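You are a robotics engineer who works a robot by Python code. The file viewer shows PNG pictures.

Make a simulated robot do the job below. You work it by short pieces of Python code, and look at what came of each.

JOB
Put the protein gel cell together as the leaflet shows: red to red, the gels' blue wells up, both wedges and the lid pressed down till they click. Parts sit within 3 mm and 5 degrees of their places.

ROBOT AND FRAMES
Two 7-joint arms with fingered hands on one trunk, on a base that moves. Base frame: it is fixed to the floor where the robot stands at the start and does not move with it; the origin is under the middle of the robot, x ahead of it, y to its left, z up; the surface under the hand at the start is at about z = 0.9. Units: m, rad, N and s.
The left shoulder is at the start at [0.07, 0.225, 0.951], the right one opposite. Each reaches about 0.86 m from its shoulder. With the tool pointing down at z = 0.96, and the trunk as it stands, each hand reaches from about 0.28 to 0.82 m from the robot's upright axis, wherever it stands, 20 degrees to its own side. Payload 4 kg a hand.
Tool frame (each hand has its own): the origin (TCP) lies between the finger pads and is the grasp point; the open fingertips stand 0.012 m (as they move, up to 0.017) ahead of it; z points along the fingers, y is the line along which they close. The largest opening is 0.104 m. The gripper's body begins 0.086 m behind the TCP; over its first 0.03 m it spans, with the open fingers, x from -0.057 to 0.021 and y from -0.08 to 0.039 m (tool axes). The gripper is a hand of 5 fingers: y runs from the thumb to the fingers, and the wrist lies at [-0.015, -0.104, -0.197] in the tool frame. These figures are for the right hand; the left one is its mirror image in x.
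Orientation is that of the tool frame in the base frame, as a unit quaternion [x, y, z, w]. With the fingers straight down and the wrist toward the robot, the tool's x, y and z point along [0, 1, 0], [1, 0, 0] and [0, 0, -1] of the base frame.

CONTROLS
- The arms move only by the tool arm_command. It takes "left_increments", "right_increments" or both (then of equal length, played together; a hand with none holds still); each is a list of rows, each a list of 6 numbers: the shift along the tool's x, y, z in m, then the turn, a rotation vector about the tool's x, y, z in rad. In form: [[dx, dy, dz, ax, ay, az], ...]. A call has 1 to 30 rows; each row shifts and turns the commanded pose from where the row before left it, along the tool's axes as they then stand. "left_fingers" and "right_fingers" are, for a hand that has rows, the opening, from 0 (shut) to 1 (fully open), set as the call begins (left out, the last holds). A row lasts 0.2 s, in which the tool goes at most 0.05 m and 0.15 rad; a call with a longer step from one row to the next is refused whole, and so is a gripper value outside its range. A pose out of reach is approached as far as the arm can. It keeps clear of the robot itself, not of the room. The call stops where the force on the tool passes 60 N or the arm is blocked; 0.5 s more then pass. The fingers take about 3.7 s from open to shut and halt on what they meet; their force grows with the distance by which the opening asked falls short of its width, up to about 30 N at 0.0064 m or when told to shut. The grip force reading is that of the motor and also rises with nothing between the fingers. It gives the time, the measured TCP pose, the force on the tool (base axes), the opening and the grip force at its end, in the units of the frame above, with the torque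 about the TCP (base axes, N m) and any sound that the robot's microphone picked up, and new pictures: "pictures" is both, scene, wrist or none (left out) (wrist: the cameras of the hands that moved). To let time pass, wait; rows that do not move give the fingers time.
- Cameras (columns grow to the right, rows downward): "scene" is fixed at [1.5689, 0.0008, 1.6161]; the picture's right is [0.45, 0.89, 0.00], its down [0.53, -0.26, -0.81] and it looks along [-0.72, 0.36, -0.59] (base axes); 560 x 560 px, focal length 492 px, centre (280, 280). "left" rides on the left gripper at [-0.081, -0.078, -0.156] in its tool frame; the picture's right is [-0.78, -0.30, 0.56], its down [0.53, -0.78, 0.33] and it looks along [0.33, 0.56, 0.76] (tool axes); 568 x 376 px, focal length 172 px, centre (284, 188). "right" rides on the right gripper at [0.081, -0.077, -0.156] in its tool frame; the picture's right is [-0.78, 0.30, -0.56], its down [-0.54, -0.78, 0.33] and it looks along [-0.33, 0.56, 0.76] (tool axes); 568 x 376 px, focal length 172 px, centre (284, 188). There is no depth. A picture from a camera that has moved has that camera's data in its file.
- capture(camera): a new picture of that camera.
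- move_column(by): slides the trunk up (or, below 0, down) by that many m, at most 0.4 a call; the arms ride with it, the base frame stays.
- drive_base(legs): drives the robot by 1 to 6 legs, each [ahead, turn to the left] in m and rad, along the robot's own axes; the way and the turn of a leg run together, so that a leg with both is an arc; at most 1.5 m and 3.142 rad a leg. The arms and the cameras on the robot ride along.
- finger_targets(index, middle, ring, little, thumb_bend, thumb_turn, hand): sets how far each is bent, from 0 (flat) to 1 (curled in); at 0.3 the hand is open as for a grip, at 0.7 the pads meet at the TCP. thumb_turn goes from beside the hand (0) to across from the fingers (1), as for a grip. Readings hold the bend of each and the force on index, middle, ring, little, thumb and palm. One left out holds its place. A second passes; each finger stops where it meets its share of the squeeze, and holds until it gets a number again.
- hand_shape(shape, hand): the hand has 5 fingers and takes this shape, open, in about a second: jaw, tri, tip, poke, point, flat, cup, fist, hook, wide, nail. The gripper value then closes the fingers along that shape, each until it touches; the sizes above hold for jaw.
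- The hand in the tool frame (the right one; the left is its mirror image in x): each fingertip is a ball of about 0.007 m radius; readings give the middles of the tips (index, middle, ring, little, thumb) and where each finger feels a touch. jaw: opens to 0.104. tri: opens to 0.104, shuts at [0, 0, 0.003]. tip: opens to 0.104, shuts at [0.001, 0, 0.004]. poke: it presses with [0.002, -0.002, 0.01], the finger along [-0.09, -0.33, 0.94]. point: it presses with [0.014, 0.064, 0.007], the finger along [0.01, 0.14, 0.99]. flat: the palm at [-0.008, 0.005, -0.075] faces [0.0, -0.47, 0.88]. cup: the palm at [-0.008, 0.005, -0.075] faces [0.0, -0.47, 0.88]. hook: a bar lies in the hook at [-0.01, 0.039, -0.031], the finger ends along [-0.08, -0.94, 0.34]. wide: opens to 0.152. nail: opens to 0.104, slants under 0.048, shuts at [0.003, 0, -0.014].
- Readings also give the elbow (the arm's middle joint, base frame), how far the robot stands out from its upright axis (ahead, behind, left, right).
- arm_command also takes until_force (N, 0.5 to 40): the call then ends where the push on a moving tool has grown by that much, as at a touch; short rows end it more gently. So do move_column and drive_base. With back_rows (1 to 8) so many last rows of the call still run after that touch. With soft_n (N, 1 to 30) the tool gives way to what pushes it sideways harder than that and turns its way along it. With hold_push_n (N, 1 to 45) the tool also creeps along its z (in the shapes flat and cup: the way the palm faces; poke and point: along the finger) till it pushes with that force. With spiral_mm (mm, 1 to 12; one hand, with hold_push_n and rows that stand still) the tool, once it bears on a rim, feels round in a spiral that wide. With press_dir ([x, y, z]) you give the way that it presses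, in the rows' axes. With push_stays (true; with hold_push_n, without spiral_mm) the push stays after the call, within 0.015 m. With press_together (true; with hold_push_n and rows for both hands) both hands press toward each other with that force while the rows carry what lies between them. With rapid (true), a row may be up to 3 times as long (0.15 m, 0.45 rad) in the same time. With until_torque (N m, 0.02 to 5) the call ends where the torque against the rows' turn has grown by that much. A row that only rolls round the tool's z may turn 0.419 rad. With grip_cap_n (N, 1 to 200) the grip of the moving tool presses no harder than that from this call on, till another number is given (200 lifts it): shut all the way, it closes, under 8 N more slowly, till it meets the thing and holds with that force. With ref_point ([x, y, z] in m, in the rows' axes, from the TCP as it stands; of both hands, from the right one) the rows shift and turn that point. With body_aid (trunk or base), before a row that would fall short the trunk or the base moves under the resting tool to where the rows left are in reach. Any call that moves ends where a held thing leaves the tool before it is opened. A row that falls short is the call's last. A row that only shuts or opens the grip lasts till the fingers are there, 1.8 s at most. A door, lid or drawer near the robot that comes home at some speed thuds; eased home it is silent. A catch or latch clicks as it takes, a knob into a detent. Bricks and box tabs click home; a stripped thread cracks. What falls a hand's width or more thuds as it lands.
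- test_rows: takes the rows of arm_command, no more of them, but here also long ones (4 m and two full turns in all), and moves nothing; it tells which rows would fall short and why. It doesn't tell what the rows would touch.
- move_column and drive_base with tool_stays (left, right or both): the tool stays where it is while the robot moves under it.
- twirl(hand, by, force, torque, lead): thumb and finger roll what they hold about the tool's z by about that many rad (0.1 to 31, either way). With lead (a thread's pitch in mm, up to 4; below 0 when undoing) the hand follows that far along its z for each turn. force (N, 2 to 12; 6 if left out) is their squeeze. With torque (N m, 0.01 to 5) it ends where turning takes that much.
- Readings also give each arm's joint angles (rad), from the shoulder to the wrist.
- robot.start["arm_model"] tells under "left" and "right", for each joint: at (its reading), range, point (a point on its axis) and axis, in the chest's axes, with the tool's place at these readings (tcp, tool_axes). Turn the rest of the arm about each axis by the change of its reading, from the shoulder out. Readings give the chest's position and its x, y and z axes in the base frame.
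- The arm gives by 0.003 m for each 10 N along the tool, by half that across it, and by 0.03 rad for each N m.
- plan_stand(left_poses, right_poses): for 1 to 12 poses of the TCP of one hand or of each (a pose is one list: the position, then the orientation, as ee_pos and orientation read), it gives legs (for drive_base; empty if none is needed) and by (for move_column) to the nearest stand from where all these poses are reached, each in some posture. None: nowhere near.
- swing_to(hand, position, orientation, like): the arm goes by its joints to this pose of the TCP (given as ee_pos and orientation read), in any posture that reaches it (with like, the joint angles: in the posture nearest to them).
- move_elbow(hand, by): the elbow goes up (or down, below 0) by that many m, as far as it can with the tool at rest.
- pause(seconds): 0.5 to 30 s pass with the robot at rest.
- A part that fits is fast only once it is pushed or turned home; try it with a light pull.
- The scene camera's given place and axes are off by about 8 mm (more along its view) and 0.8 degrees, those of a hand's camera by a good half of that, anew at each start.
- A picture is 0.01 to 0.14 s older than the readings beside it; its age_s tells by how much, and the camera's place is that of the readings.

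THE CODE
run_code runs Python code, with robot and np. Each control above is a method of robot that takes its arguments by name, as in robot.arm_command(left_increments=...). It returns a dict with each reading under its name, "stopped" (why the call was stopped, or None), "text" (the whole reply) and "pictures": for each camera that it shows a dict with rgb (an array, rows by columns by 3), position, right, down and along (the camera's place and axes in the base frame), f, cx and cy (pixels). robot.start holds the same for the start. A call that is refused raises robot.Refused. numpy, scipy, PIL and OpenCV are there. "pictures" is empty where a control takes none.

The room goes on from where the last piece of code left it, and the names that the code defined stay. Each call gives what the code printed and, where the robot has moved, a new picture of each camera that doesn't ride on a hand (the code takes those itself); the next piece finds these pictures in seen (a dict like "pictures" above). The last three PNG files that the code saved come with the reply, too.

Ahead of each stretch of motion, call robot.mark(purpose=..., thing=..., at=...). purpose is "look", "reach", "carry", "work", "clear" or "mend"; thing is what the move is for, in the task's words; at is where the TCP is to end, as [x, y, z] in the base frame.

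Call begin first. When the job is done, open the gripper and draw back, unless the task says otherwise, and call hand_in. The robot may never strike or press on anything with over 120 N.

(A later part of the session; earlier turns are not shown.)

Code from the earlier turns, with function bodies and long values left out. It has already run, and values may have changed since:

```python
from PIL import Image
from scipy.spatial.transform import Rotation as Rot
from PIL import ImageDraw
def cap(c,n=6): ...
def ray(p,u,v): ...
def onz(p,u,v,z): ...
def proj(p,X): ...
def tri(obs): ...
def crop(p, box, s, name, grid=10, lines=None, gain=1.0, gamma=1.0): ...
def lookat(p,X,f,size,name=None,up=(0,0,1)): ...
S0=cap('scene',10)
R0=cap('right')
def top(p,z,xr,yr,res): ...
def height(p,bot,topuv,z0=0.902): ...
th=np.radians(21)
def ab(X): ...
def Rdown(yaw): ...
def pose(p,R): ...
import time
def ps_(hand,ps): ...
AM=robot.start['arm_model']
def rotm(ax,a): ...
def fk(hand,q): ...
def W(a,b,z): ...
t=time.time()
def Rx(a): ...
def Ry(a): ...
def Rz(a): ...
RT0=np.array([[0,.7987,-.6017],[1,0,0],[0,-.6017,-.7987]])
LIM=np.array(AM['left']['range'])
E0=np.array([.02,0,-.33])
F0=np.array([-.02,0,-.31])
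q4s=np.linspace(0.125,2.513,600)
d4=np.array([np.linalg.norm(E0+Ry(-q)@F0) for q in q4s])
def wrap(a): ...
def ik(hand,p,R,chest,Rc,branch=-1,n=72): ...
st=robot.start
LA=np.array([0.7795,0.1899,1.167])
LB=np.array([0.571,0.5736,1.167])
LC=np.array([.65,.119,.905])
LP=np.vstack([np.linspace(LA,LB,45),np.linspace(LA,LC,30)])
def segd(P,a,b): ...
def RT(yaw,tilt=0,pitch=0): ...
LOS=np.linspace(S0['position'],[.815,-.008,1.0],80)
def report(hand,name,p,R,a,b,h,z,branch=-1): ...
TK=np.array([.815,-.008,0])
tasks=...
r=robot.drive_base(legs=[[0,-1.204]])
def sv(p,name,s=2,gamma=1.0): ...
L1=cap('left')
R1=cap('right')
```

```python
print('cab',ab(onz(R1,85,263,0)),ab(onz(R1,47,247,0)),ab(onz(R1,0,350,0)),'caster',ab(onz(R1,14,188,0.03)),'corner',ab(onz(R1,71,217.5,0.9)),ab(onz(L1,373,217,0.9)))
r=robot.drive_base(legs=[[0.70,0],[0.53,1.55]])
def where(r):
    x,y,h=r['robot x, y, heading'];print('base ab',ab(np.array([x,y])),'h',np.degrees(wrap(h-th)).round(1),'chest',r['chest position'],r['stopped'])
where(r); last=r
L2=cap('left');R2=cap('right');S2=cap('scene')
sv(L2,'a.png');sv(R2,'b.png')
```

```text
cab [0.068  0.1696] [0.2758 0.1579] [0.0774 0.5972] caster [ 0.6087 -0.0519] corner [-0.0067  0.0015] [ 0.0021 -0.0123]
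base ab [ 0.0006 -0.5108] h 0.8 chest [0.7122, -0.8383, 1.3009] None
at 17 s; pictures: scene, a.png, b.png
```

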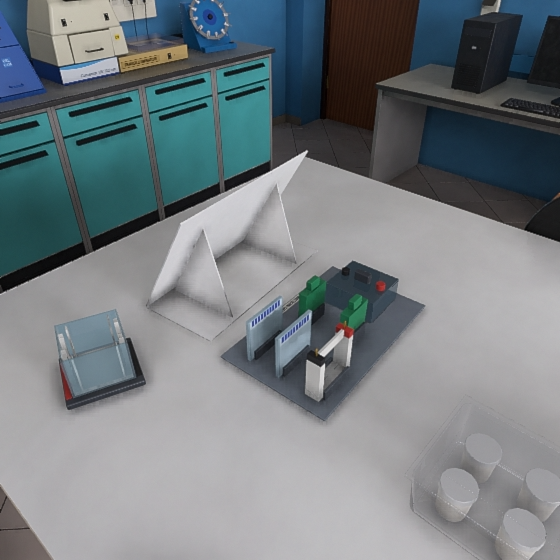

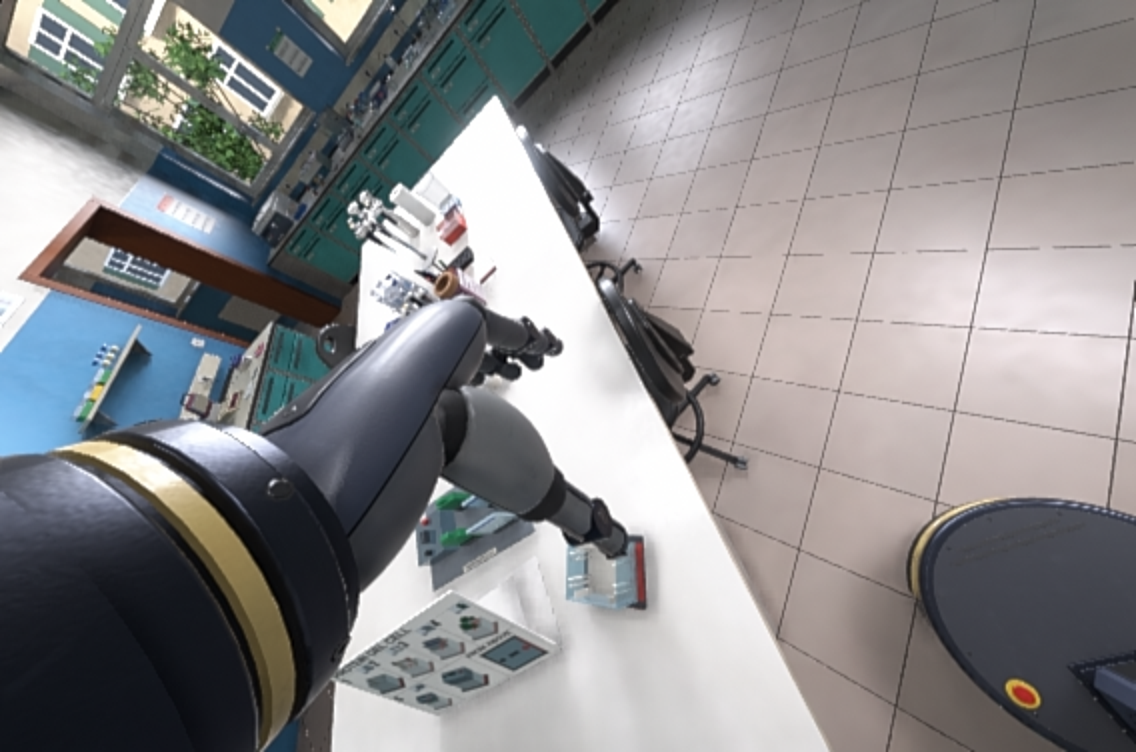

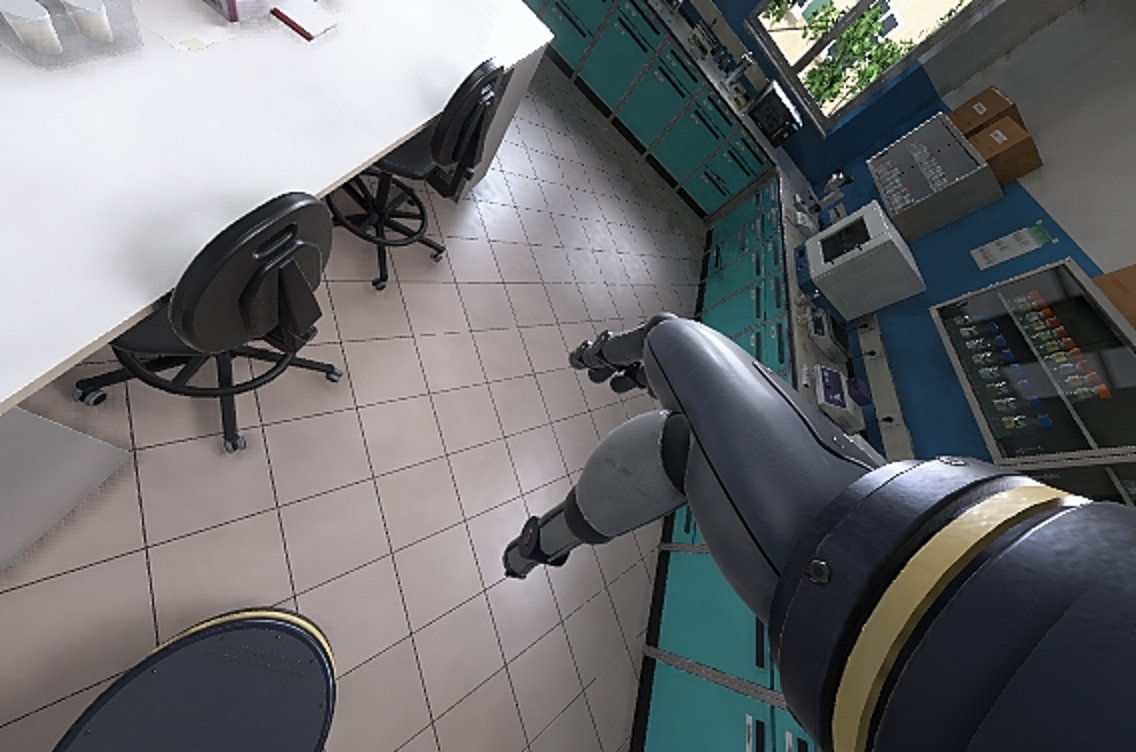

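```python
print('cab',ab(onz(R2,65,227,0)),ab(onz(R2,0,287,0)))
X,e=tri([(R2,116,222),(L2,371,231)]);print('caster',ab(X),X[2],e)
print('casters',ab(onz(R2,116,226,0.0)),ab(onz(R2,47,202,0.0)),ab(onz(R2,168,190,0.0)))
print('ring',[ab(onz(R2,u,v,0.3)) for u,v in [(57,175),(75,190),(100,198),(125,194)]])
X,e=tri([(R2,86,157),(R0,305,130)]);print('back',ab(X),X[2],e)
print('edge',ab(onz(R2,0,201,0.9)),ab(onz(R2,80,147,0.9)),ab(onz(R2,276,18,0.9)),ab(onz(L2,415,376,0.9)),ab(onz(L2,350,245,0.9)))
ch=np.array(last['chest position']);Rc=np.array(last['chest axes']).T
for uv in [(455,288),(490,250),(568,256),(520,376),(478,340)]:
    print([np.linalg.norm((onz(L2,*uv,z)-ch)[:2]).round(3) for z in (0.1,0.15,0.2,0.25)])
crop(L2,(195,235,335,320),8,'a.png')
crop(L1,(275,280,340,355),14,'b.png')
crop(R2,(0,80,200,300),5,'c.png',grid=20,gamma=.6)
for a_,b_ in [(.36,-.14)]:
  for hand,h,z in [('right',80,1.3),('right',90,1.3),('right',120,1.25),('right',135,1.25),('left',0,1.25)]:
    print(hand,h,z)
    for k,(p,R) in tasks.items(): report(hand,k,p,R,a_,b_,h,z)
```

```text
cab [0.4931 0.1542] [0.1466 0.143 ]
caster [ 0.6294 -0.0618] 0.1434189639513875 [array([ 0.1, -1.4]), array([1.2, 0.6])]
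casters [ 0.6104 -0.0517] [0.5792 0.3248] [ 1.0105 -0.1484]
ring [array([0.7002, 0.2663]), array([0.671 , 0.1564]), array([0.6885, 0.0452]), array([ 0.7694, -0.0295])]
back [ 0.7103 -0.0229] 0.8684637215896437 [array([0. , 0.5]), array([-0. , -0.4])]
edge [ 0.4975 -0.0064] [ 0.7237 -0.0025] [2.7524 0.0095] [ 0.1025 -0.0063] [ 0.4813 -0.0114]
[np.float64(0.269), np.float64(0.277), np.float64(0.284), np.float64(0.291)]
[np.float64(0.289), np.float64(0.289), np.float64(0.29), np.float64(0.291)]
[np.float64(0.327), np.float64(0.312), np.float64(0.299), np.float64(0.286)]
[np.float64(0.308), np.float64(0.298), np.float64(0.29), np.float64(0.282)]
[np.float64(0.287), np.float64(0.286), np.float64(0.286), np.float64(0.287)]
right 80 1.3
core       D=0.614 |0: m0.29 L19 V 1 |30: m0.27 L20 V 2 |60: m0.29 L20 V 1 |90: m0.41 L20 V 1 |120: m0.45 L20 V 4 
gel1       --
gel2       --
gel2b      D=0.606 |0: m0.18 L12 V 1 |30: m0.17 L12 V 2 |60: m0.20 L12 V 1 |90: m0.32 L12 V 2 |120: m0.44 L12 V 6 
w1         --
w1b        --
w2b        --
lid        --
t180hi     D=0.331 |0: ------------- |30: m0.14 L27 V 1 |60: m0.33 L27 V 4 |90: m0.33 L27 V 1 |120: m0.33 L27 V 9 
t180       D=0.343 |0: m0.08 L23 V 4 |30: m0.37 L23 V 1 |60: m0.37 L23 V 1 |90: m0.37 L23 V 4 |120: m0.36 L23 V 6 
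t0hi       D=0.472 |0: ------------- |30: ------------- |60: ------------- |90: ------------- |120: m0.10 L26 V16 
t0         D=0.481 |0: ------------- |30: ------------- |60: ------------- |90: ------------- |120: m0.12 L21 V14 
right 90 1.3
core       D=0.575 |0: m0.23 L19 V 3 |30: m0.12 L20 V 4 |60: m0.16 L20 V 3 |90: m0.32 L20 V 1 |120: m0.41 L20 V 5 
gel1       D=0.607 |0: m0.14 L23 V 1 |30: m0.30 L25 V 2 |60: m0.50 L25 V 2 |90: m0.69 L25 V 1 |120: m0.18 L25 V 4 
gel2       D=0.628 |0: m0.17 L28 V 0 |30: m0.28 L30 V 1 |60: m0.41 L31 V 1 |90: m0.50 L31 V 1 |120: m0.17 L31 V 3 
gel2b      D=0.567 |0: m0.13 L11 V 3 |30: m0.02 L12 V 4 |60: m0.06 L12 V 2 |90: m0.24 L12 V 2 |120: m0.41 L12 V 6 
w1         --
w1b        --
w2b        --
lid        --
t180hi     D=0.290 |0: ------------- |30: m0.09 L27 V 2 |60: m0.18 L27 V 5 |90: m0.18 L27 V 1 |120: m0.18 L27 V 9 
t180       D=0.304 |0: m0.04 L23 V 4 |30: m0.23 L23 V 1 |60: m0.23 L23 V 2 |90: m0.23 L23 V 3 |120: m0.23 L23 V 7 
t0hi       D=0.436 |0: ------------- |30: ------------- |60: ------------- |90: ------------- |120: m0.21 L26 V15 
t0         D=0.446 |0: ------------- |30: ------------- |60: ------------- |90: ------------- |120: m0.24 L20 V14 
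right 120 1.25
core       D=0.475 |0: m0.02 L18 V 2 |30: ------------- |60: ------------- |90: m0.18 L20 V 1 |120: m0.52 L20 V 6 
gel1       D=0.514 |0: ------------- |30: m0.05 L25 V 3 |60: m0.40 L25 V 2 |90: m0.73 L25 V 1 |120: m0.24 L25 V 5 
gel2       D=0.546 |0: ------------- |30: m0.00 L30 V 3 |60: m0.31 L32 V 2 |90: m0.60 L33 V 0 |120: m0.23 L33 V 4 
gel2b      D=0.455 |0: ------------- |30: ------------- |60: ------------- |90: m0.08 L12 V 2 |120: m0.34 L12 V 7 
w1         --
w1b        D=0.595 |0: m0.14 L 6 V 5 |30: m0.05 L 7 V 5 |60: m0.09 L 7 V 5 |90: m0.23 L 7 V 7 |120: m0.35 L 7 V 9 
w2b        D=0.603 |0: m0.28 L13 V 5 |30: m0.20 L16 V 4 |60: m0.23 L17 V 4 |90: m0.35 L17 V 6 |120: m0.34 L17 V 8 
lid        --
t180hi     --
t180       --
t0hi       D=0.324 |0: ------------- |30: ------------- |60: ------------- |90: ------------- |120: m0.27 L25 V13 
t0         D=0.320 |0: ------------- |30: ------------- |60: ------------- |90: m0.04 L13 V 8 |120: m0.29 L17 V13 
right 135 1.25
core       D=0.455 |0: m0.05 L17 V 0 |30: ------------- |60: ------------- |90: m0.22 L20 V 3 |120: m0.57 L20 V 8 
gel1       D=0.499 |0: ------------- |30: ------------- |60: m0.34 L25 V 1 |90: m0.62 L25 V 3 |120: m0.26 L25 V 8 
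gel2       D=0.539 |0: ------------- |30: ------------- |60: m0.25 L31 V 0 |90: m0.54 L32 V 2 |120: m0.25 L32 V 7 
gel2b      D=0.426 |0: ------------- |30: ------------- |60: ------------- |90: m0.11 L12 V 4 |120: m0.49 L12 V10 
w1         D=0.635 |0: m0.11 L15 V 9 |30: m0.20 L18 V 9 |60: m0.30 L19 V 9 |90: m0.37 L20 V 9 |120: m0.17 L20 V10 
w1b        D=0.558 |0: m0.09 L 6 V 7 |30: ------------- |60: m0.02 L 7 V 7 |90: m0.20 L 7 V 9 |120: m0.11 L 7 V12 
w2b        D=0.575 |0: m0.24 L12 V 6 |30: m0.14 L16 V 5 |60: m0.18 L17 V 6 |90: m0.34 L17 V 8 |120: m0.31 L17 V11 
lid        D=0.628 |0: m0.49 L14 V 8 |30: m0.49 L17 V 8 |60: m0.49 L19 V 8 |90: m0.49 L20 V 9 |120: m0.49 L20 V10 
t180hi     --
t180       --
t0hi       D=0.265 |0: ------------- |30: ------------- |60: ------------- |90: ------------- |120: m0.10 L24 V16 
t0         D=0.260 |0: ------------- |30: ------------- |60: ------------- |90: m0.07 L11 V11 |120: m0.08 L17 V15 
left 0 1.25
core       D=0.481 |0: m0.12 L15 V 3 |30: m0.40 L 9 V 8 |60: m0.57 L 1 V14 |90: m0.63 L 5 V17 |120: m0.61 L11 V18 
gel1       D=0.478 |0: ------------- |30: ------------- |60: ------------- |90: ------------- |120: m0.01 L13 V18 
gel2       D=0.524 |0: ------------- |30: ------------- |60: ------------- |90: ------------- |120: m0.04 L15 V17 
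gel2b      D=0.446 |0: m0.01 L10 V 2 |30: m0.33 L 5 V 7 |60: m0.36 L 1 V15 |90: m0.40 L 3 V18 |120: m0.45 L 8 V19 
w1         D=0.607 |0: ------------- |30: ------------- |60: ------------- |90: m0.04 L 6 V15 |120: m0.23 L11 V16 
w1b        D=0.572 |0: m0.17 L 5 V10 |30: m0.38 L 1 V13 |60: m0.47 L 0 V16 |90: m0.54 L 3 V18 |120: m0.23 L 5 V18 
w2b        D=0.597 |0: m0.34 L10 V10 |30: m0.51 L 5 V12 |60: m0.73 L 0 V15 |90: m0.47 L 4 V16 |120: m0.24 L 9 V17 
lid        D=0.614 |0: m0.68 L11 V 9 |30: m0.68 L 7 V11 |60: m0.68 L 3 V13 |90: m0.68 L 4 V15 |120: m0.68 L 8 V16 
t180hi     --
t180       --
t0hi       D=0.243 |0: ------------- |30: ------------- |60: ------------- |90: ------------- |120: ------------- 
t0         D=0.237 |0: ------------- |30: ------------- |60: m0.00 L20 V19 |90: ------------- |120: -------------
at 17 s; pictures: a.png, b.png, c.png
```

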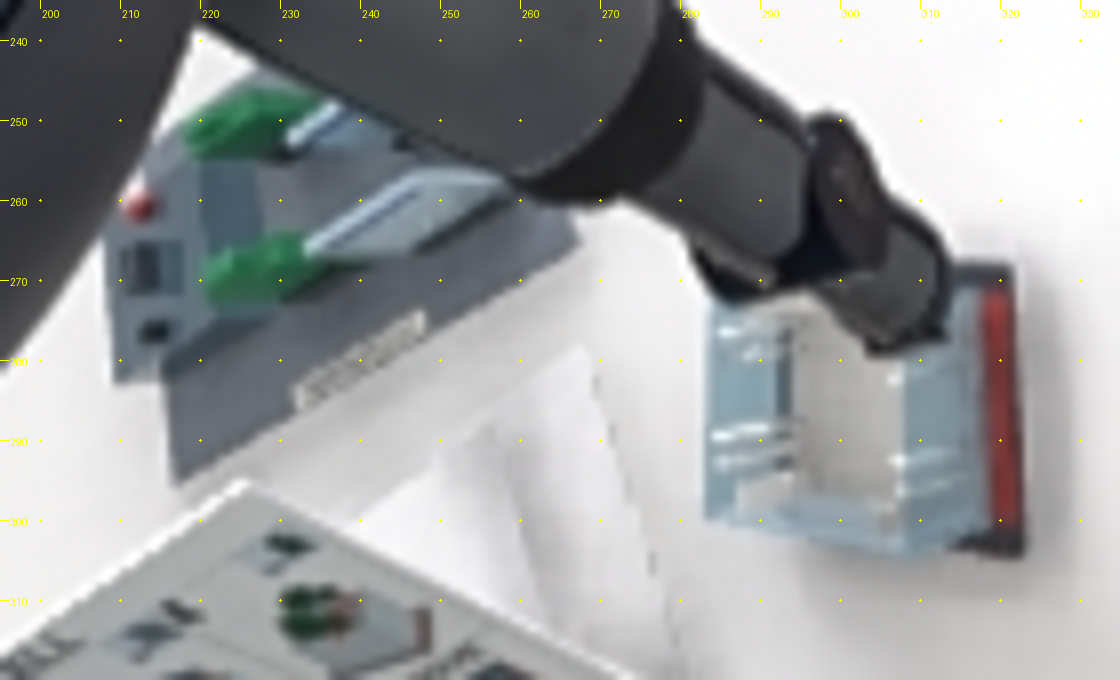

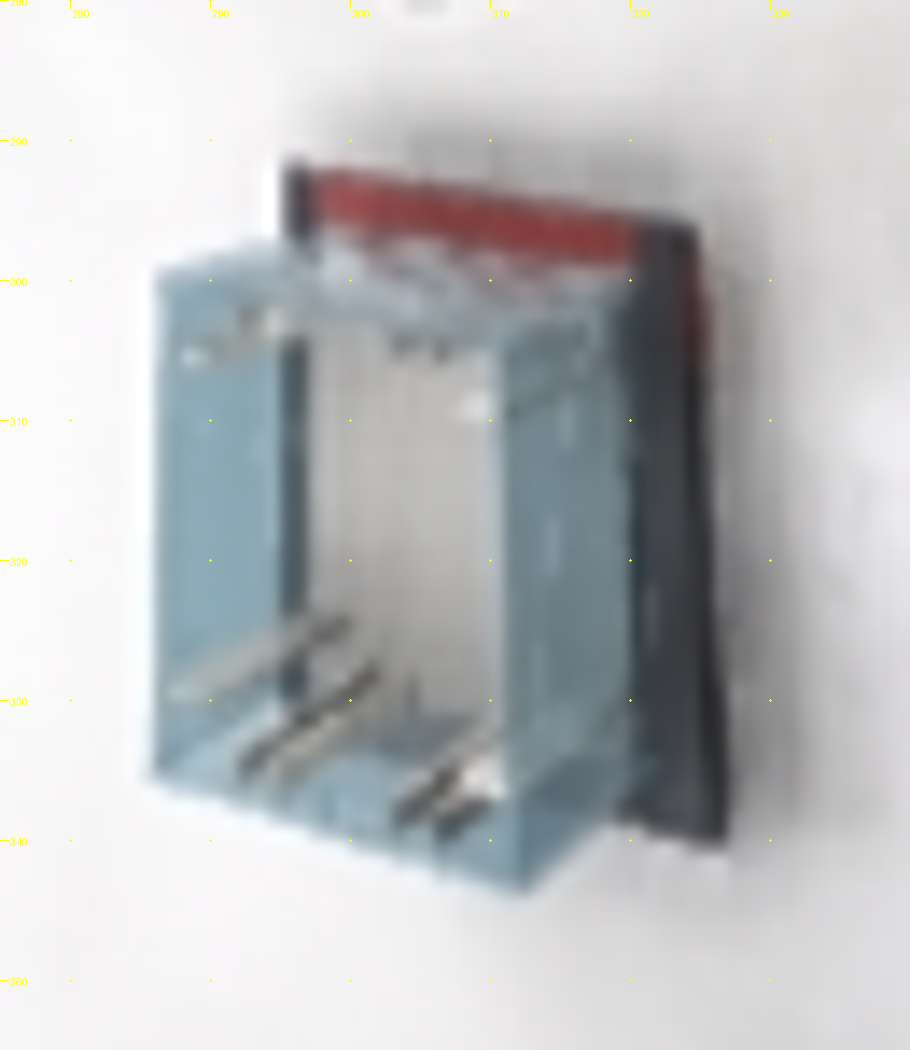

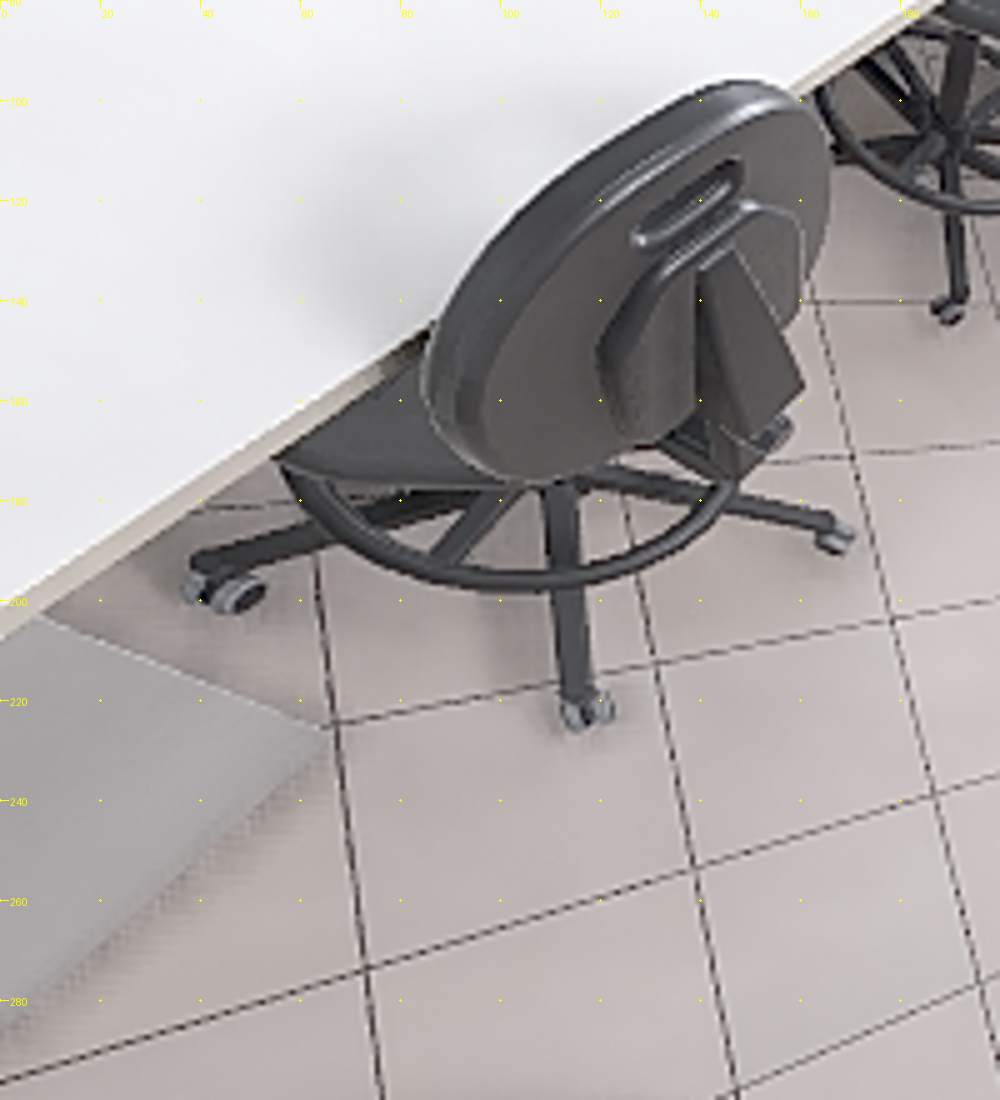

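```python
r=robot.drive_base(legs=[[0.02,0],[0.31*1.55,1.55]]);where(r)
a_,b_=ab(np.array(r['chest position']))
if r['stopped'] is None and a_<0.34:
    r=robot.drive_base(legs=[[-0.146-b_,0]]);where(r)
last=r
L3=cap('left');R3=cap('right');S3=cap('scene')
sv(L3,'a.png');sv(R3,'b.png')
print(r['text'])
```

```text
base ab [ 0.3171 -0.2002] h 92.0 chest [0.8976, -0.4331, 1.301] None
base ab [ 0.3125 -0.1461] h 91.7 chest [0.873, -0.3789, 1.3009] None
time_s: 23.7
left_ee_pos: [0.3119, -0.1375, 1.4908]
left_orientation: [-0.199, 0.98, -0.002, 0.001]
left_force: [0.6, 0.5, 0.3]
left_moment: [-0.06, -0.04, 0.0]
left_gripper_width: 0.1035
left_gripper_force: 0.0
left_shape: jaw
left_bend: [0.3, 0.3, 0.3, 0.3, 0.3, 0.97]
left_finger forces: [0.0, 0.0, 0.0, 0.0, 0.0, 0.0]
left_fingertips: [[-0.0058, 0.0572, 0.0035], [0.0107, 0.0594, 0.0033], [0.0279, 0.0594, 0.0001], [0.043, 0.0573, -0.0181], [-0.0005, -0.059, 0.0019]]
left_joint angles: [2.299, 1.07, -1.204, 1.382, 1.527, -2.011, 0.311]
left_elbow: [0.3339, -0.4006, 1.4219]
right_ee_pos: [0.6546, 0.1629, 1.5318]
right_orientation: [-0.199, 0.98, -0.004, 0.001]
right_force: [-0.4, 1.0, -0.8]
right_moment: [-0.04, -0.04, 0.01]
right_gripper_width: 0.1036
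right_gripper_force: 0.0
right_shape: jaw
right_bend: [0.3, 0.3, 0.3, 0.3, 0.3, 0.97]
right_finger forces: [0.0, 0.0, 0.1, 0.0, 0.0, 0.1]
right_fingertips: [[0.0058, 0.0589, 0.0029], [-0.011, 0.059, 0.0033], [-0.0282, 0.0584, -0.0005], [-0.0432, 0.0573, -0.0196], [0.0003, -0.0593, 0.002]]
right_joint angles: [2.321, -0.079, -1.332, 0.525, -1.717, 1.778, -2.539]
right_elbow: [0.9205, -0.0313, 1.5278]
trunk travel left (down, up): [-0.795, 0.145]
robot x, y, heading: [0.8741, -0.3864, 1.967]
stands out: [0.667, 0.27, 0.575, 0.308]
chest position: [0.873, -0.3789, 1.3009]
chest axes: [[-0.3894, 0.921, -0.0055], [-0.9211, -0.3894, -0.0001], [-0.0022, 0.005, 1.0]]
at 24 s; pictures: scene, a.png, b.png
```

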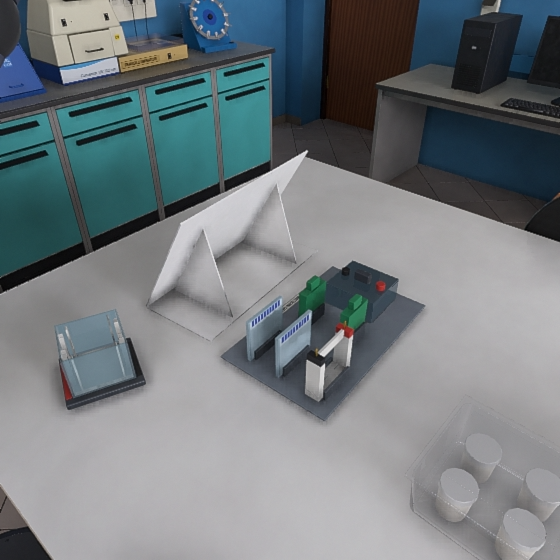

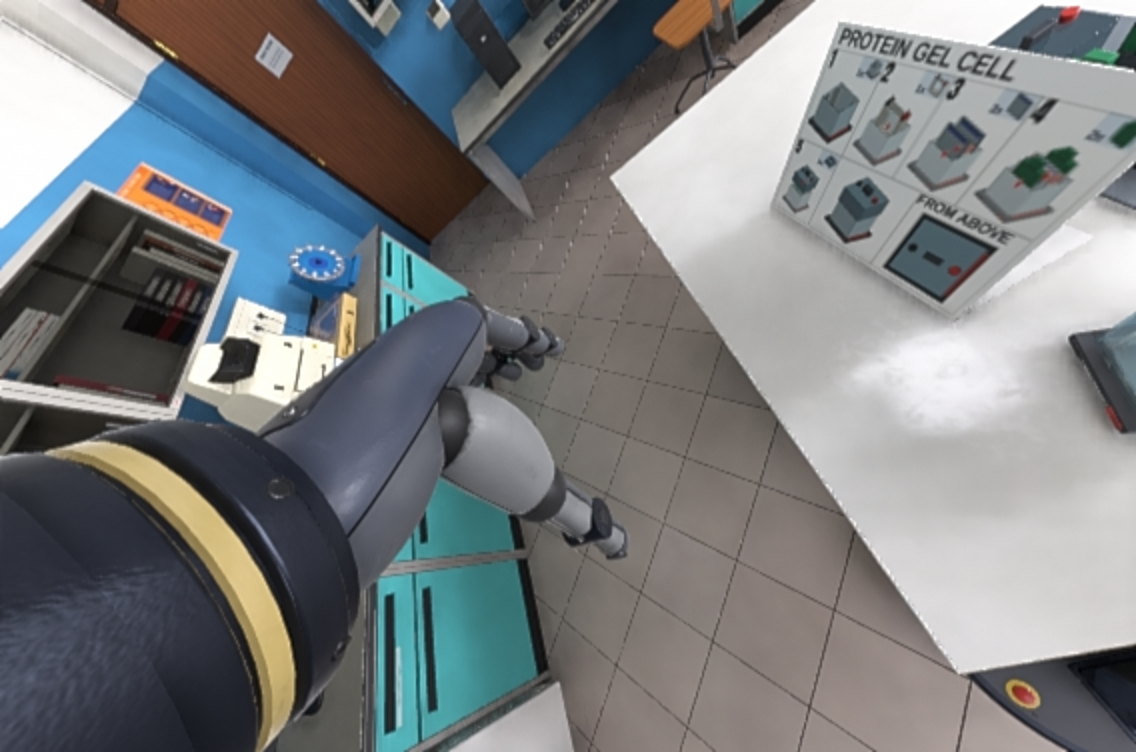

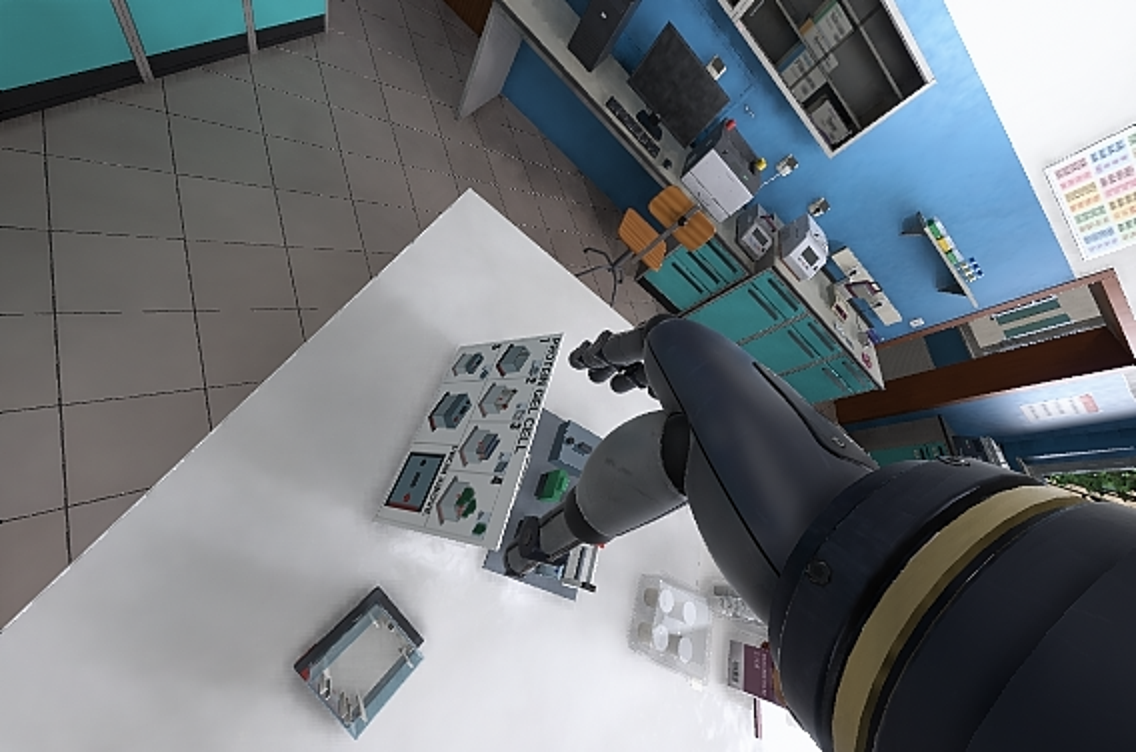

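```python
def topimg(p,z,xr,yr,res,name,step=0.01,gain=1,gamma=1):
    a=top(p,z,xr,yr,res);a=np.clip(255*(a/255.*gain)**gamma,0,255).astype('uint8')
    im=Image.fromarray(a);d=ImageDraw.Draw(im)
    for x in np.arange(np.ceil(xr[0]/step)*step,xr[1],step):
        for y in np.arange(np.ceil(yr[0]/step)*step,yr[1],step):
            a,b=(yr[1]-y)/res,(xr[1]-x)/res; d.ellipse([a-1,b-1,a+1,b+1],fill='red')
        d.text((2,(xr[1]-x)/res-5),f'{x:.2f}',fill='red')
    for y in np.arange(np.ceil(yr[0]/step)*step,yr[1],step): d.text(((yr[1]-y)/res-10,2),f'{y:.2f}',fill='red')
    im.save(name);return im
topimg(R3,1.005,(0.72,0.89),(-0.09,0.08),0.00017,'a.png')
lookat(L3,[0.62,0.36,1.04],1500,(1100,900),'b.png')
crop(R3,(230,190,320,310),9,'c.png');
```

```text
at 24 s; pictures: a.png, b.png, c.png
```

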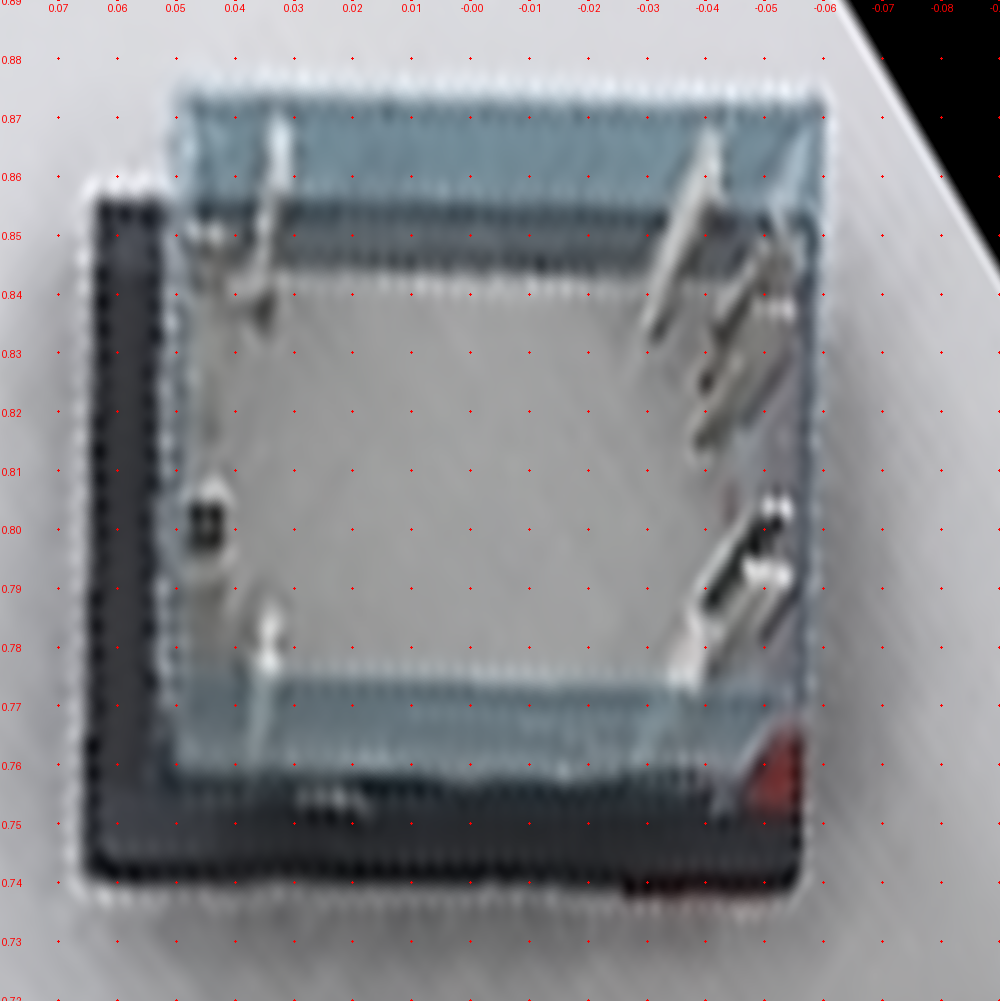

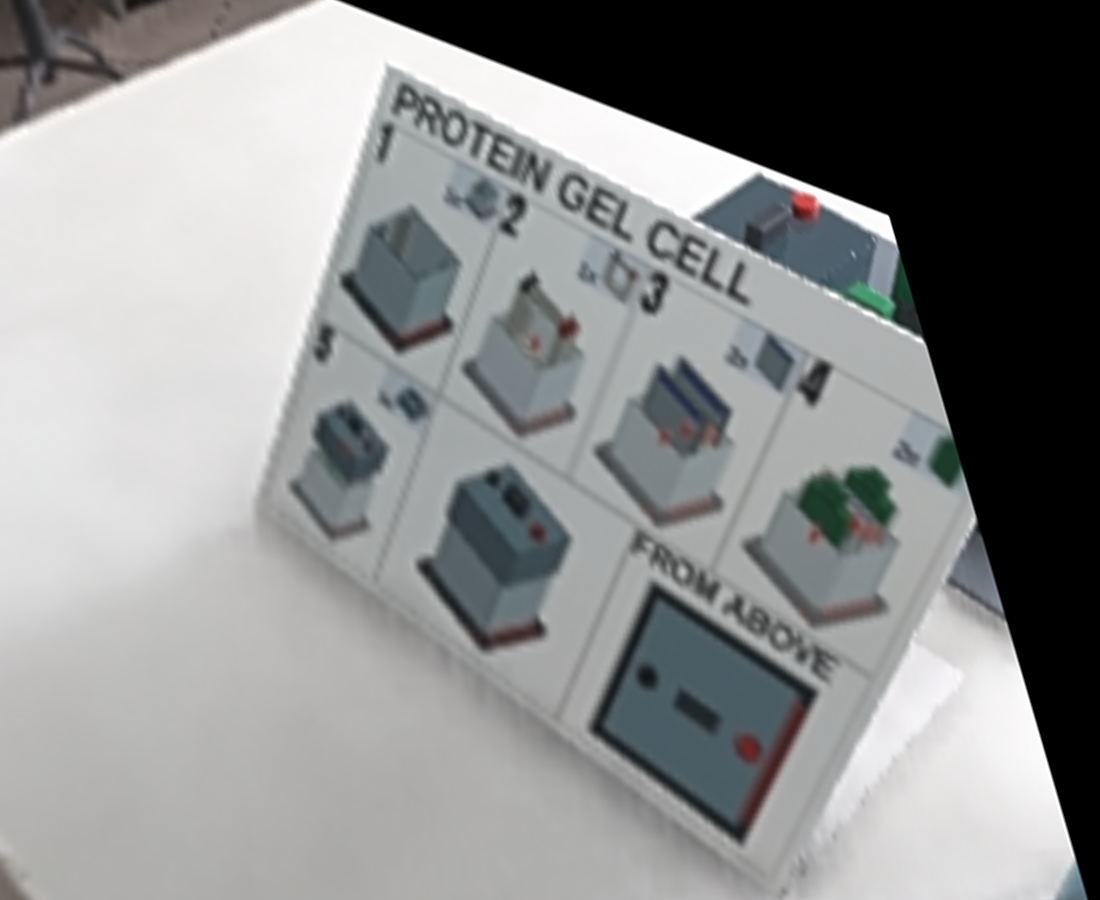

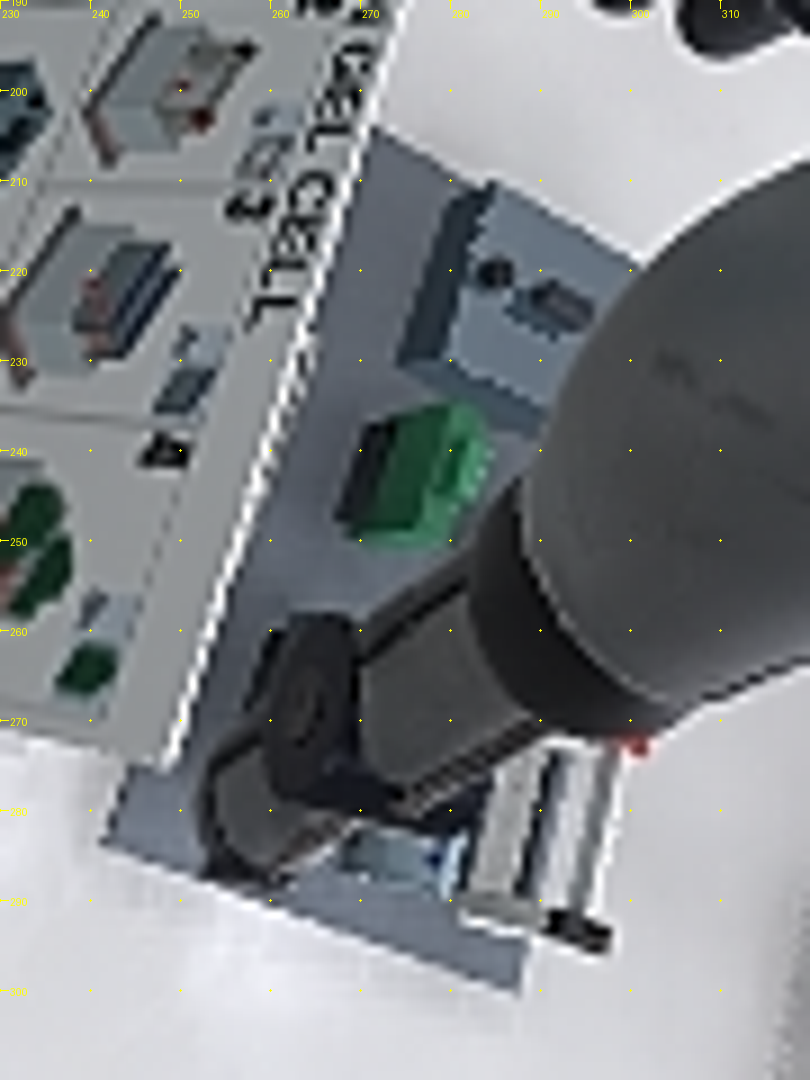

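```python
def frame(r): return np.array(r['chest position']),np.array(r['chest axes']).T
def cur(r,h='right'): return np.array(r[h+'_ee_pos']),Rot.from_quat(r[h+'_orientation']).as_matrix()
ch,Rc=frame(last)
q0=np.array(last['right_joint angles'])
for tgt in [[1.02,0.375,1.12],[1.0,0.36,1.2]]:
  so=ik('right',np.array(tgt),RT(24.6),ch,Rc,-1,36)
  for o in so:
    if o['ph']<55 or o['ph']>125: continue
    path=np.array([ch+Rc@fk('right',q0+(o['q']-q0)*t)[0] for t in np.linspace(0,1,21)])
    dev=max(segd(p[None],path[0],path[-1]) for p in path)
    print(round(o['ph']),o['q'].round(2),'dev',dev.round(3),'minz',path[:,2].min().round(3),'leaf',min(np.linalg.norm(LP-p,axis=1).min() for p in path).round(3),o['E'])
```

```text
70 [ 1.37  0.7  -1.12  1.15  0.64 -1.96  1.73] dev 0.308 minz 1.12 leaf 0.3 [1.1341 0.0905 1.2554]
80 [ 1.49  0.73 -1.35  1.15  0.81 -1.9   1.81] dev 0.306 minz 1.12 leaf 0.297 [1.1411 0.0913 1.2819]
90 [ 1.61  0.74 -1.58  1.15  0.98 -1.82  1.87] dev 0.302 minz 1.12 leaf 0.294 [1.1436 0.091  1.3093]
100 [ 1.73  0.73 -1.81  1.15  1.13 -1.73  1.92] dev 0.296 minz 1.12 leaf 0.289 [1.1414 0.0897 1.3366]
110 [ 1.85  0.69 -2.03  1.15  1.28 -1.64  1.96] dev 0.289 minz 1.12 leaf 0.283 [1.1346 0.0874 1.3631]
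120 [ 1.95  0.65 -2.24  1.15  1.42 -1.55  1.98] dev 0.28 minz 1.12 leaf 0.274 [1.1234 0.0841 1.388 ]
90 [ 1.77  0.7  -1.6   1.16  1.05 -1.95  1.84] dev 0.305 minz 1.2 leaf 0.278 [1.133  0.09   1.3509]
100 [ 1.89  0.69 -1.83  1.16  1.2  -1.86  1.89] dev 0.299 minz 1.2 leaf 0.278 [1.1319 0.0847 1.3781]
110 [ 2.    0.65 -2.04  1.16  1.36 -1.76  1.92] dev 0.289 minz 1.2 leaf 0.278 [1.1262 0.0784 1.4044]
110 [-1.14  2.49  1.1   1.16  1.36 -1.76  1.92] dev 0.617 minz 1.2 leaf 0.278 [1.1262 0.0784 1.4044]
120 [ 2.1   0.6  -2.25  1.16  1.5  -1.67  1.93] dev 0.28 minz 1.2 leaf 0.278 [1.1159 0.0712 1.4292]
120 [-1.05  2.54  0.89  1.16  1.5  -1.67  1.93] dev 0.603 minz 1.2 leaf 0.278 [1.1159 0.0712 1.4292]
at 24 s; pictures: none, as the robot has not moved
```

```python
so=ik('right',np.array([1.02,0.375,1.12]),RT(24.6),ch,Rc,-1,36)
q1=[o for o in so if abs(o['ph']-100)<1 and o['q'][0]>0][0]['q']
qm=q0+(q1-q0)*0.6
pm,Rm,_,_=fk('right',qm);pm=ch+Rc@pm;Rm=Rc@Rm
print(qm,pm)
robot.mark(purpose="reach",thing="electrode core",at=[1.021,0.379,1.0])
r=robot.swing_to(hand='right',position=pm.tolist(),orientation=Rot.from_matrix(Rm).as_quat().tolist(),like=qm.tolist())
print(r['right_joint angles'],r['stopped'],r['time_s'])
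if r['right_joint angles'][5]<0:
    r=robot.swing_to(hand='right',position=[1.02,0.375,1.12],orientation=Rot.from_matrix(RT(24.6)).as_quat().tolist(),like=q1.tolist())
    r=robot.hand_shape(shape='tri',hand='right')
last=r
def show(r,h='right'):
    p,R=cur(r,h)
    print('t',r['time_s'],'p',p,'yaw',np.degrees(np.arctan2(R[1,1],R[0,1])).round(2),'z',R[:,2].round(4),'F',r[h+'_force'],'M',r[h+'_moment'],'w',r[h+'_gripper_width'],'gf',r[h+'_gripper_force'],'ff',r[h+'_finger forces'],'\n  q',r[h+'_joint angles'],'elb',r[h+'_elbow'],'stop',r['stopped'])
    for k in r:
        if k not in robot.start and k!='pictures': print('  *',k,r[k])
show(r);print(r['right_fingertips'],r['right_bend'],r['chest position'],r['chest axes'])
R4=cap('right');S4=cap('scene');sv(R4,'a.png')
```

```text
[ 1.9687  0.4044 -1.6187  0.902  -0.0086 -0.329   0.1365] [0.7342 0.4708 1.58  ]
Traceback (most recent call last):
  File "code16", line 8, in <module>
    r=robot.swing_to(hand='right',position=pm.tolist(),orientation=Rot.from_matrix(Rm).as_quat().tolist(),like=qm.tolist())
Refused: it found no way there; nothing moved
at 24 s; pictures: scene
```

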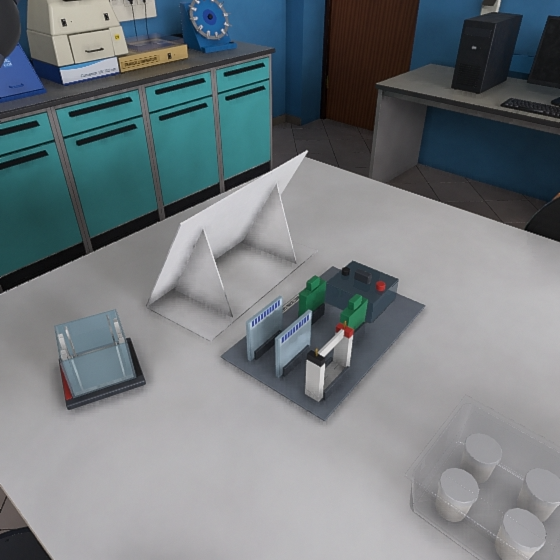

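```python
def pathinfo(qa,qb,hand='right'):
    path=np.array([ch+Rc@fk(hand,qa+(qb-qa)*t)[0] for t in np.linspace(0,1,21)])
    return round(max(segd(p[None],path[0],path[-1]) for p in path),3),round(min(path[0,2],path[-1,2])-path[:,2].min(),3),round(np.linalg.norm(np.diff(path,axis=0),axis=1).sum(),3)
for f in [.3,.4,.5,.55,.6,.7,.8]:
    qm=q0+(q1-q0)*f;print(f,qm.round(2),ch+Rc@fk('right',qm)[0],pathinfo(q0,qm),pathinfo(qm,q1))
def rows_to(p0,R0,p1,R1,dl=0.04,da=0.13,n=None):
    p0=np.array(p0,float);p1=np.array(p1,float)
    rv=Rot.from_matrix(R0.T@R1).as_rotvec()
    if n is None: n=max(1,int(np.ceil(max(np.linalg.norm(p1-p0)/dl,np.linalg.norm(rv)/da))))
    rows=[];R=R0.copy();dR=Rot.from_rotvec(rv/n).as_matrix()
    for i in range(n):
        rows.append([float(x) for x in np.r_[R.T@(p1-p0)/n,rv/n]]);R=R@dR
    return rows
p0,R0_=cur(last)
print(robot.test_rows(right_increments=rows_to(p0,R0_,[1.02,.375,1.12],RT(24.6)))['text'])
for nm in ['core','t180hi','t180','t0hi','gel1','gel2b']:
    p,R=tasks[nm]
    for o in ik('right',np.array(p),R,ch,Rc,-1,18):
        if 35<o['ph']<145 and o['q'][0]>-.5 and o['q'][1]<1.9: print(nm,round(o['ph']),o['q'].round(2))
```

```text
0.3 [ 2.14  0.16 -1.48  0.71 -0.86  0.72 -1.2 ] [0.5368 0.2236 1.648 ] (np.float64(0.052), np.float64(0.0), np.float64(0.214)) (np.float64(0.236), np.float64(0.0), np.float64(0.944))
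0.4 [ 2.09  0.24 -1.52  0.78 -0.58  0.37 -0.76] [0.5804 0.297  1.6791] (np.float64(0.094), np.float64(0.0), np.float64(0.306)) (np.float64(0.19), np.float64(0.0), np.float64(0.852))
0.5 [ 2.03  0.32 -1.57  0.84 -0.29  0.02 -0.31] [0.6518 0.3893 1.6582] (np.float64(0.138), np.float64(0.0), np.float64(0.425)) (np.float64(0.139), np.float64(0.0), np.float64(0.733))
0.55 [ 2.    0.36 -1.59  0.87 -0.15 -0.15 -0.09] [0.6926 0.4333 1.6256] (np.float64(0.157), np.float64(0.0), np.float64(0.494)) (np.float64(0.115), np.float64(0.0), np.float64(0.664))
0.6 [ 1.97  0.4  -1.62  0.9  -0.01 -0.33  0.14] [0.7342 0.4708 1.58  ] (np.float64(0.173), np.float64(0.0), np.float64(0.566)) (np.float64(0.092), np.float64(0.0), np.float64(0.592))
0.7 [ 1.91  0.48 -1.67  0.96  0.28 -0.68  0.58] [0.8151 0.5157 1.4613] (np.float64(0.203), np.float64(0.0), np.float64(0.717)) (np.float64(0.053), np.float64(0.0), np.float64(0.441))
0.8 [ 1.85  0.57 -1.71  1.03  0.56 -1.03  1.03] [0.8897 0.5125 1.329 ] (np.float64(0.232), np.float64(0.0), np.float64(0.869)) (np.float64(0.024), np.float64(0.0), np.float64(0.288))
every row is in reach
right fingertips at the last pose, as now bent (base frame): [[1.072, 0.399, 1.121], [1.08, 0.384, 1.12], [1.087, 0.369, 1.124], [1.092, 0.354, 1.143], [0.968, 0.345, 1.122]]
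core 40 [ 0.94  0.47 -0.52  1.07  0.04 -1.85  1.53]
core 60 [ 1.07  0.61 -0.89  1.07  0.39 -1.81  1.72]
core 80 [ 1.26  0.68 -1.31  1.07  0.72 -1.71  1.88]
core 100 [ 1.48  0.69 -1.75  1.07  1.02 -1.57  1.99]
core 120 [ 1.68  0.62 -2.18  1.07  1.31 -1.41  2.07]
core 140 [ 1.82  0.5  -2.56  1.07  1.61 -1.23  2.09]
t180hi 40 [ 0.68  0.55 -0.46  2.4   1.23 -1.77  0.09]
t180hi 60 [ 0.91  0.81 -0.75  2.4   1.34 -1.45  0.18]
t180hi 80 [ 1.34  0.98 -1.24  2.4   1.43 -1.13  0.24]
t180hi 100 [ 1.91  0.99 -1.87  2.4   1.51 -0.8   0.29]
t180hi 120 [ 2.35  0.82 -2.37  2.4   1.61 -0.46  0.29]
t180 40 [ 0.33  0.58 -0.5   2.35  0.96 -1.55 -0.17]
t180 60 [ 0.58  0.83 -0.82  2.35  1.05 -1.27  0.  ]
t180 80 [ 1.02  0.98 -1.33  2.35  1.09 -0.98  0.18]
t180 100 [ 1.58  0.96 -1.95  2.35  1.06 -0.69  0.39]
t180 120 [ 1.97  0.78 -2.41  2.35  0.87 -0.41  0.75]
t0hi 120 [ 2.02  0.21 -1.97  1.93  2.14 -1.77 -2.78]
t0hi 140 [ 2.26  0.07 -2.22  1.93  2.31 -1.53 -2.96]
gel1 40 [ 1.05  0.47 -0.53  0.77  1.34 -1.69 -1.53]
gel1 60 [ 1.14  0.57 -0.9   0.77  1.66 -1.56 -1.52]
gel1 80 [ 1.28  0.63 -1.3   0.77  1.99 -1.43 -1.56]
gel1 100 [ 1.44  0.63 -1.72  0.77  2.33 -1.31 -1.63]
gel1 120 [ 1.58  0.59 -2.13  0.77  2.68 -1.23 -1.75]
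gel2b 40 [ 0.91  0.38 -0.59  1.17  0.04 -1.97  1.66]
gel2b 60 [ 1.05  0.52 -0.95  1.17  0.41 -1.92  1.87]
gel2b 80 [ 1.25  0.59 -1.35  1.17  0.74 -1.82  2.04]
gel2b 100 [ 1.48  0.59 -1.77  1.17  1.05 -1.66  2.17]
gel2b 120 [ 1.68  0.52 -2.18  1.17  1.34 -1.48  2.24]
gel2b 140 [ 1.83  0.39 -2.54  1.17  1.63 -1.28  2.26]
at 24 s; pictures: scene
```

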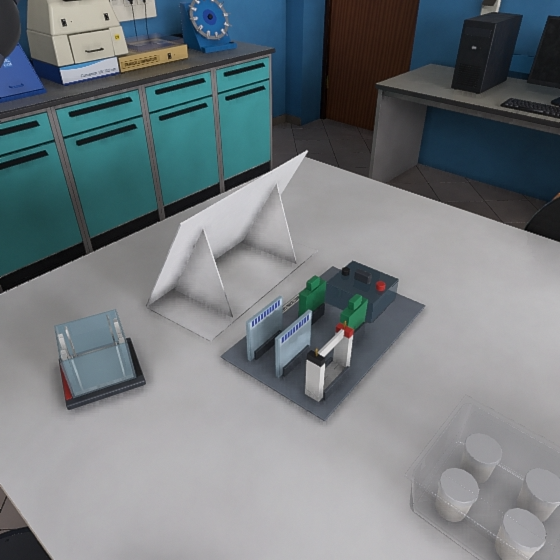

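```python
def chain(start,wps,**k):
    rows=[];p,R=start
    for w in wps:
        p1,R1=w[0],w[1];kk=dict(k);kk.update(w[2] if len(w)>2 else {})
        rows+=rows_to(p,R,p1,R1,**kk);p,R=np.array(p1,float),R1
    return rows
def test(wps,h='right',start=None):
    t=robot.test_rows(**{h+'_increments':chain(start or cur(last,h),wps,n=1)})['text']
    print('\n'.join(l for l in t.split('\n') if 'fingertips' not in l))
TK=np.array([.82,-.006,0])
Z=lambda z:np.array([0,0,z])
core=np.array([1.021,.379,0])
test([(core+Z(1.12),RT(24.6)),(core+Z(1.0),RT(24.6)),(core+Z(1.13),RT(24.6)),(TK+Z(1.13),RT(180)),(TK+Z(1.01),RT(180)),(TK+Z(1.1),RT(180))])
g2=np.array([.95,.34,0]);g1=np.array([.885,.308,0])
test([(g2+Z(1.12),RT(24.6)),(g2+Z(.99),RT(24.6)),(g2+Z(1.13),RT(24.6)),(TK+Z(1.13),RT(0)),(TK+Z(1.01),RT(0)),(TK+Z(1.1),RT(0))])
test([(g2+Z(1.12),RT(24.6)),(g2+Z(.99),RT(24.6)),(g2+Z(1.13),RT(24.6)),(TK+[-.04,0,1.13],RT(180)),(TK+[-.04,0,1.01],RT(180)),(TK+Z(1.1),RT(180))])
```

```text
every row is in reach
every row is in reach
every row is in reach
at 24 s; pictures: scene
```

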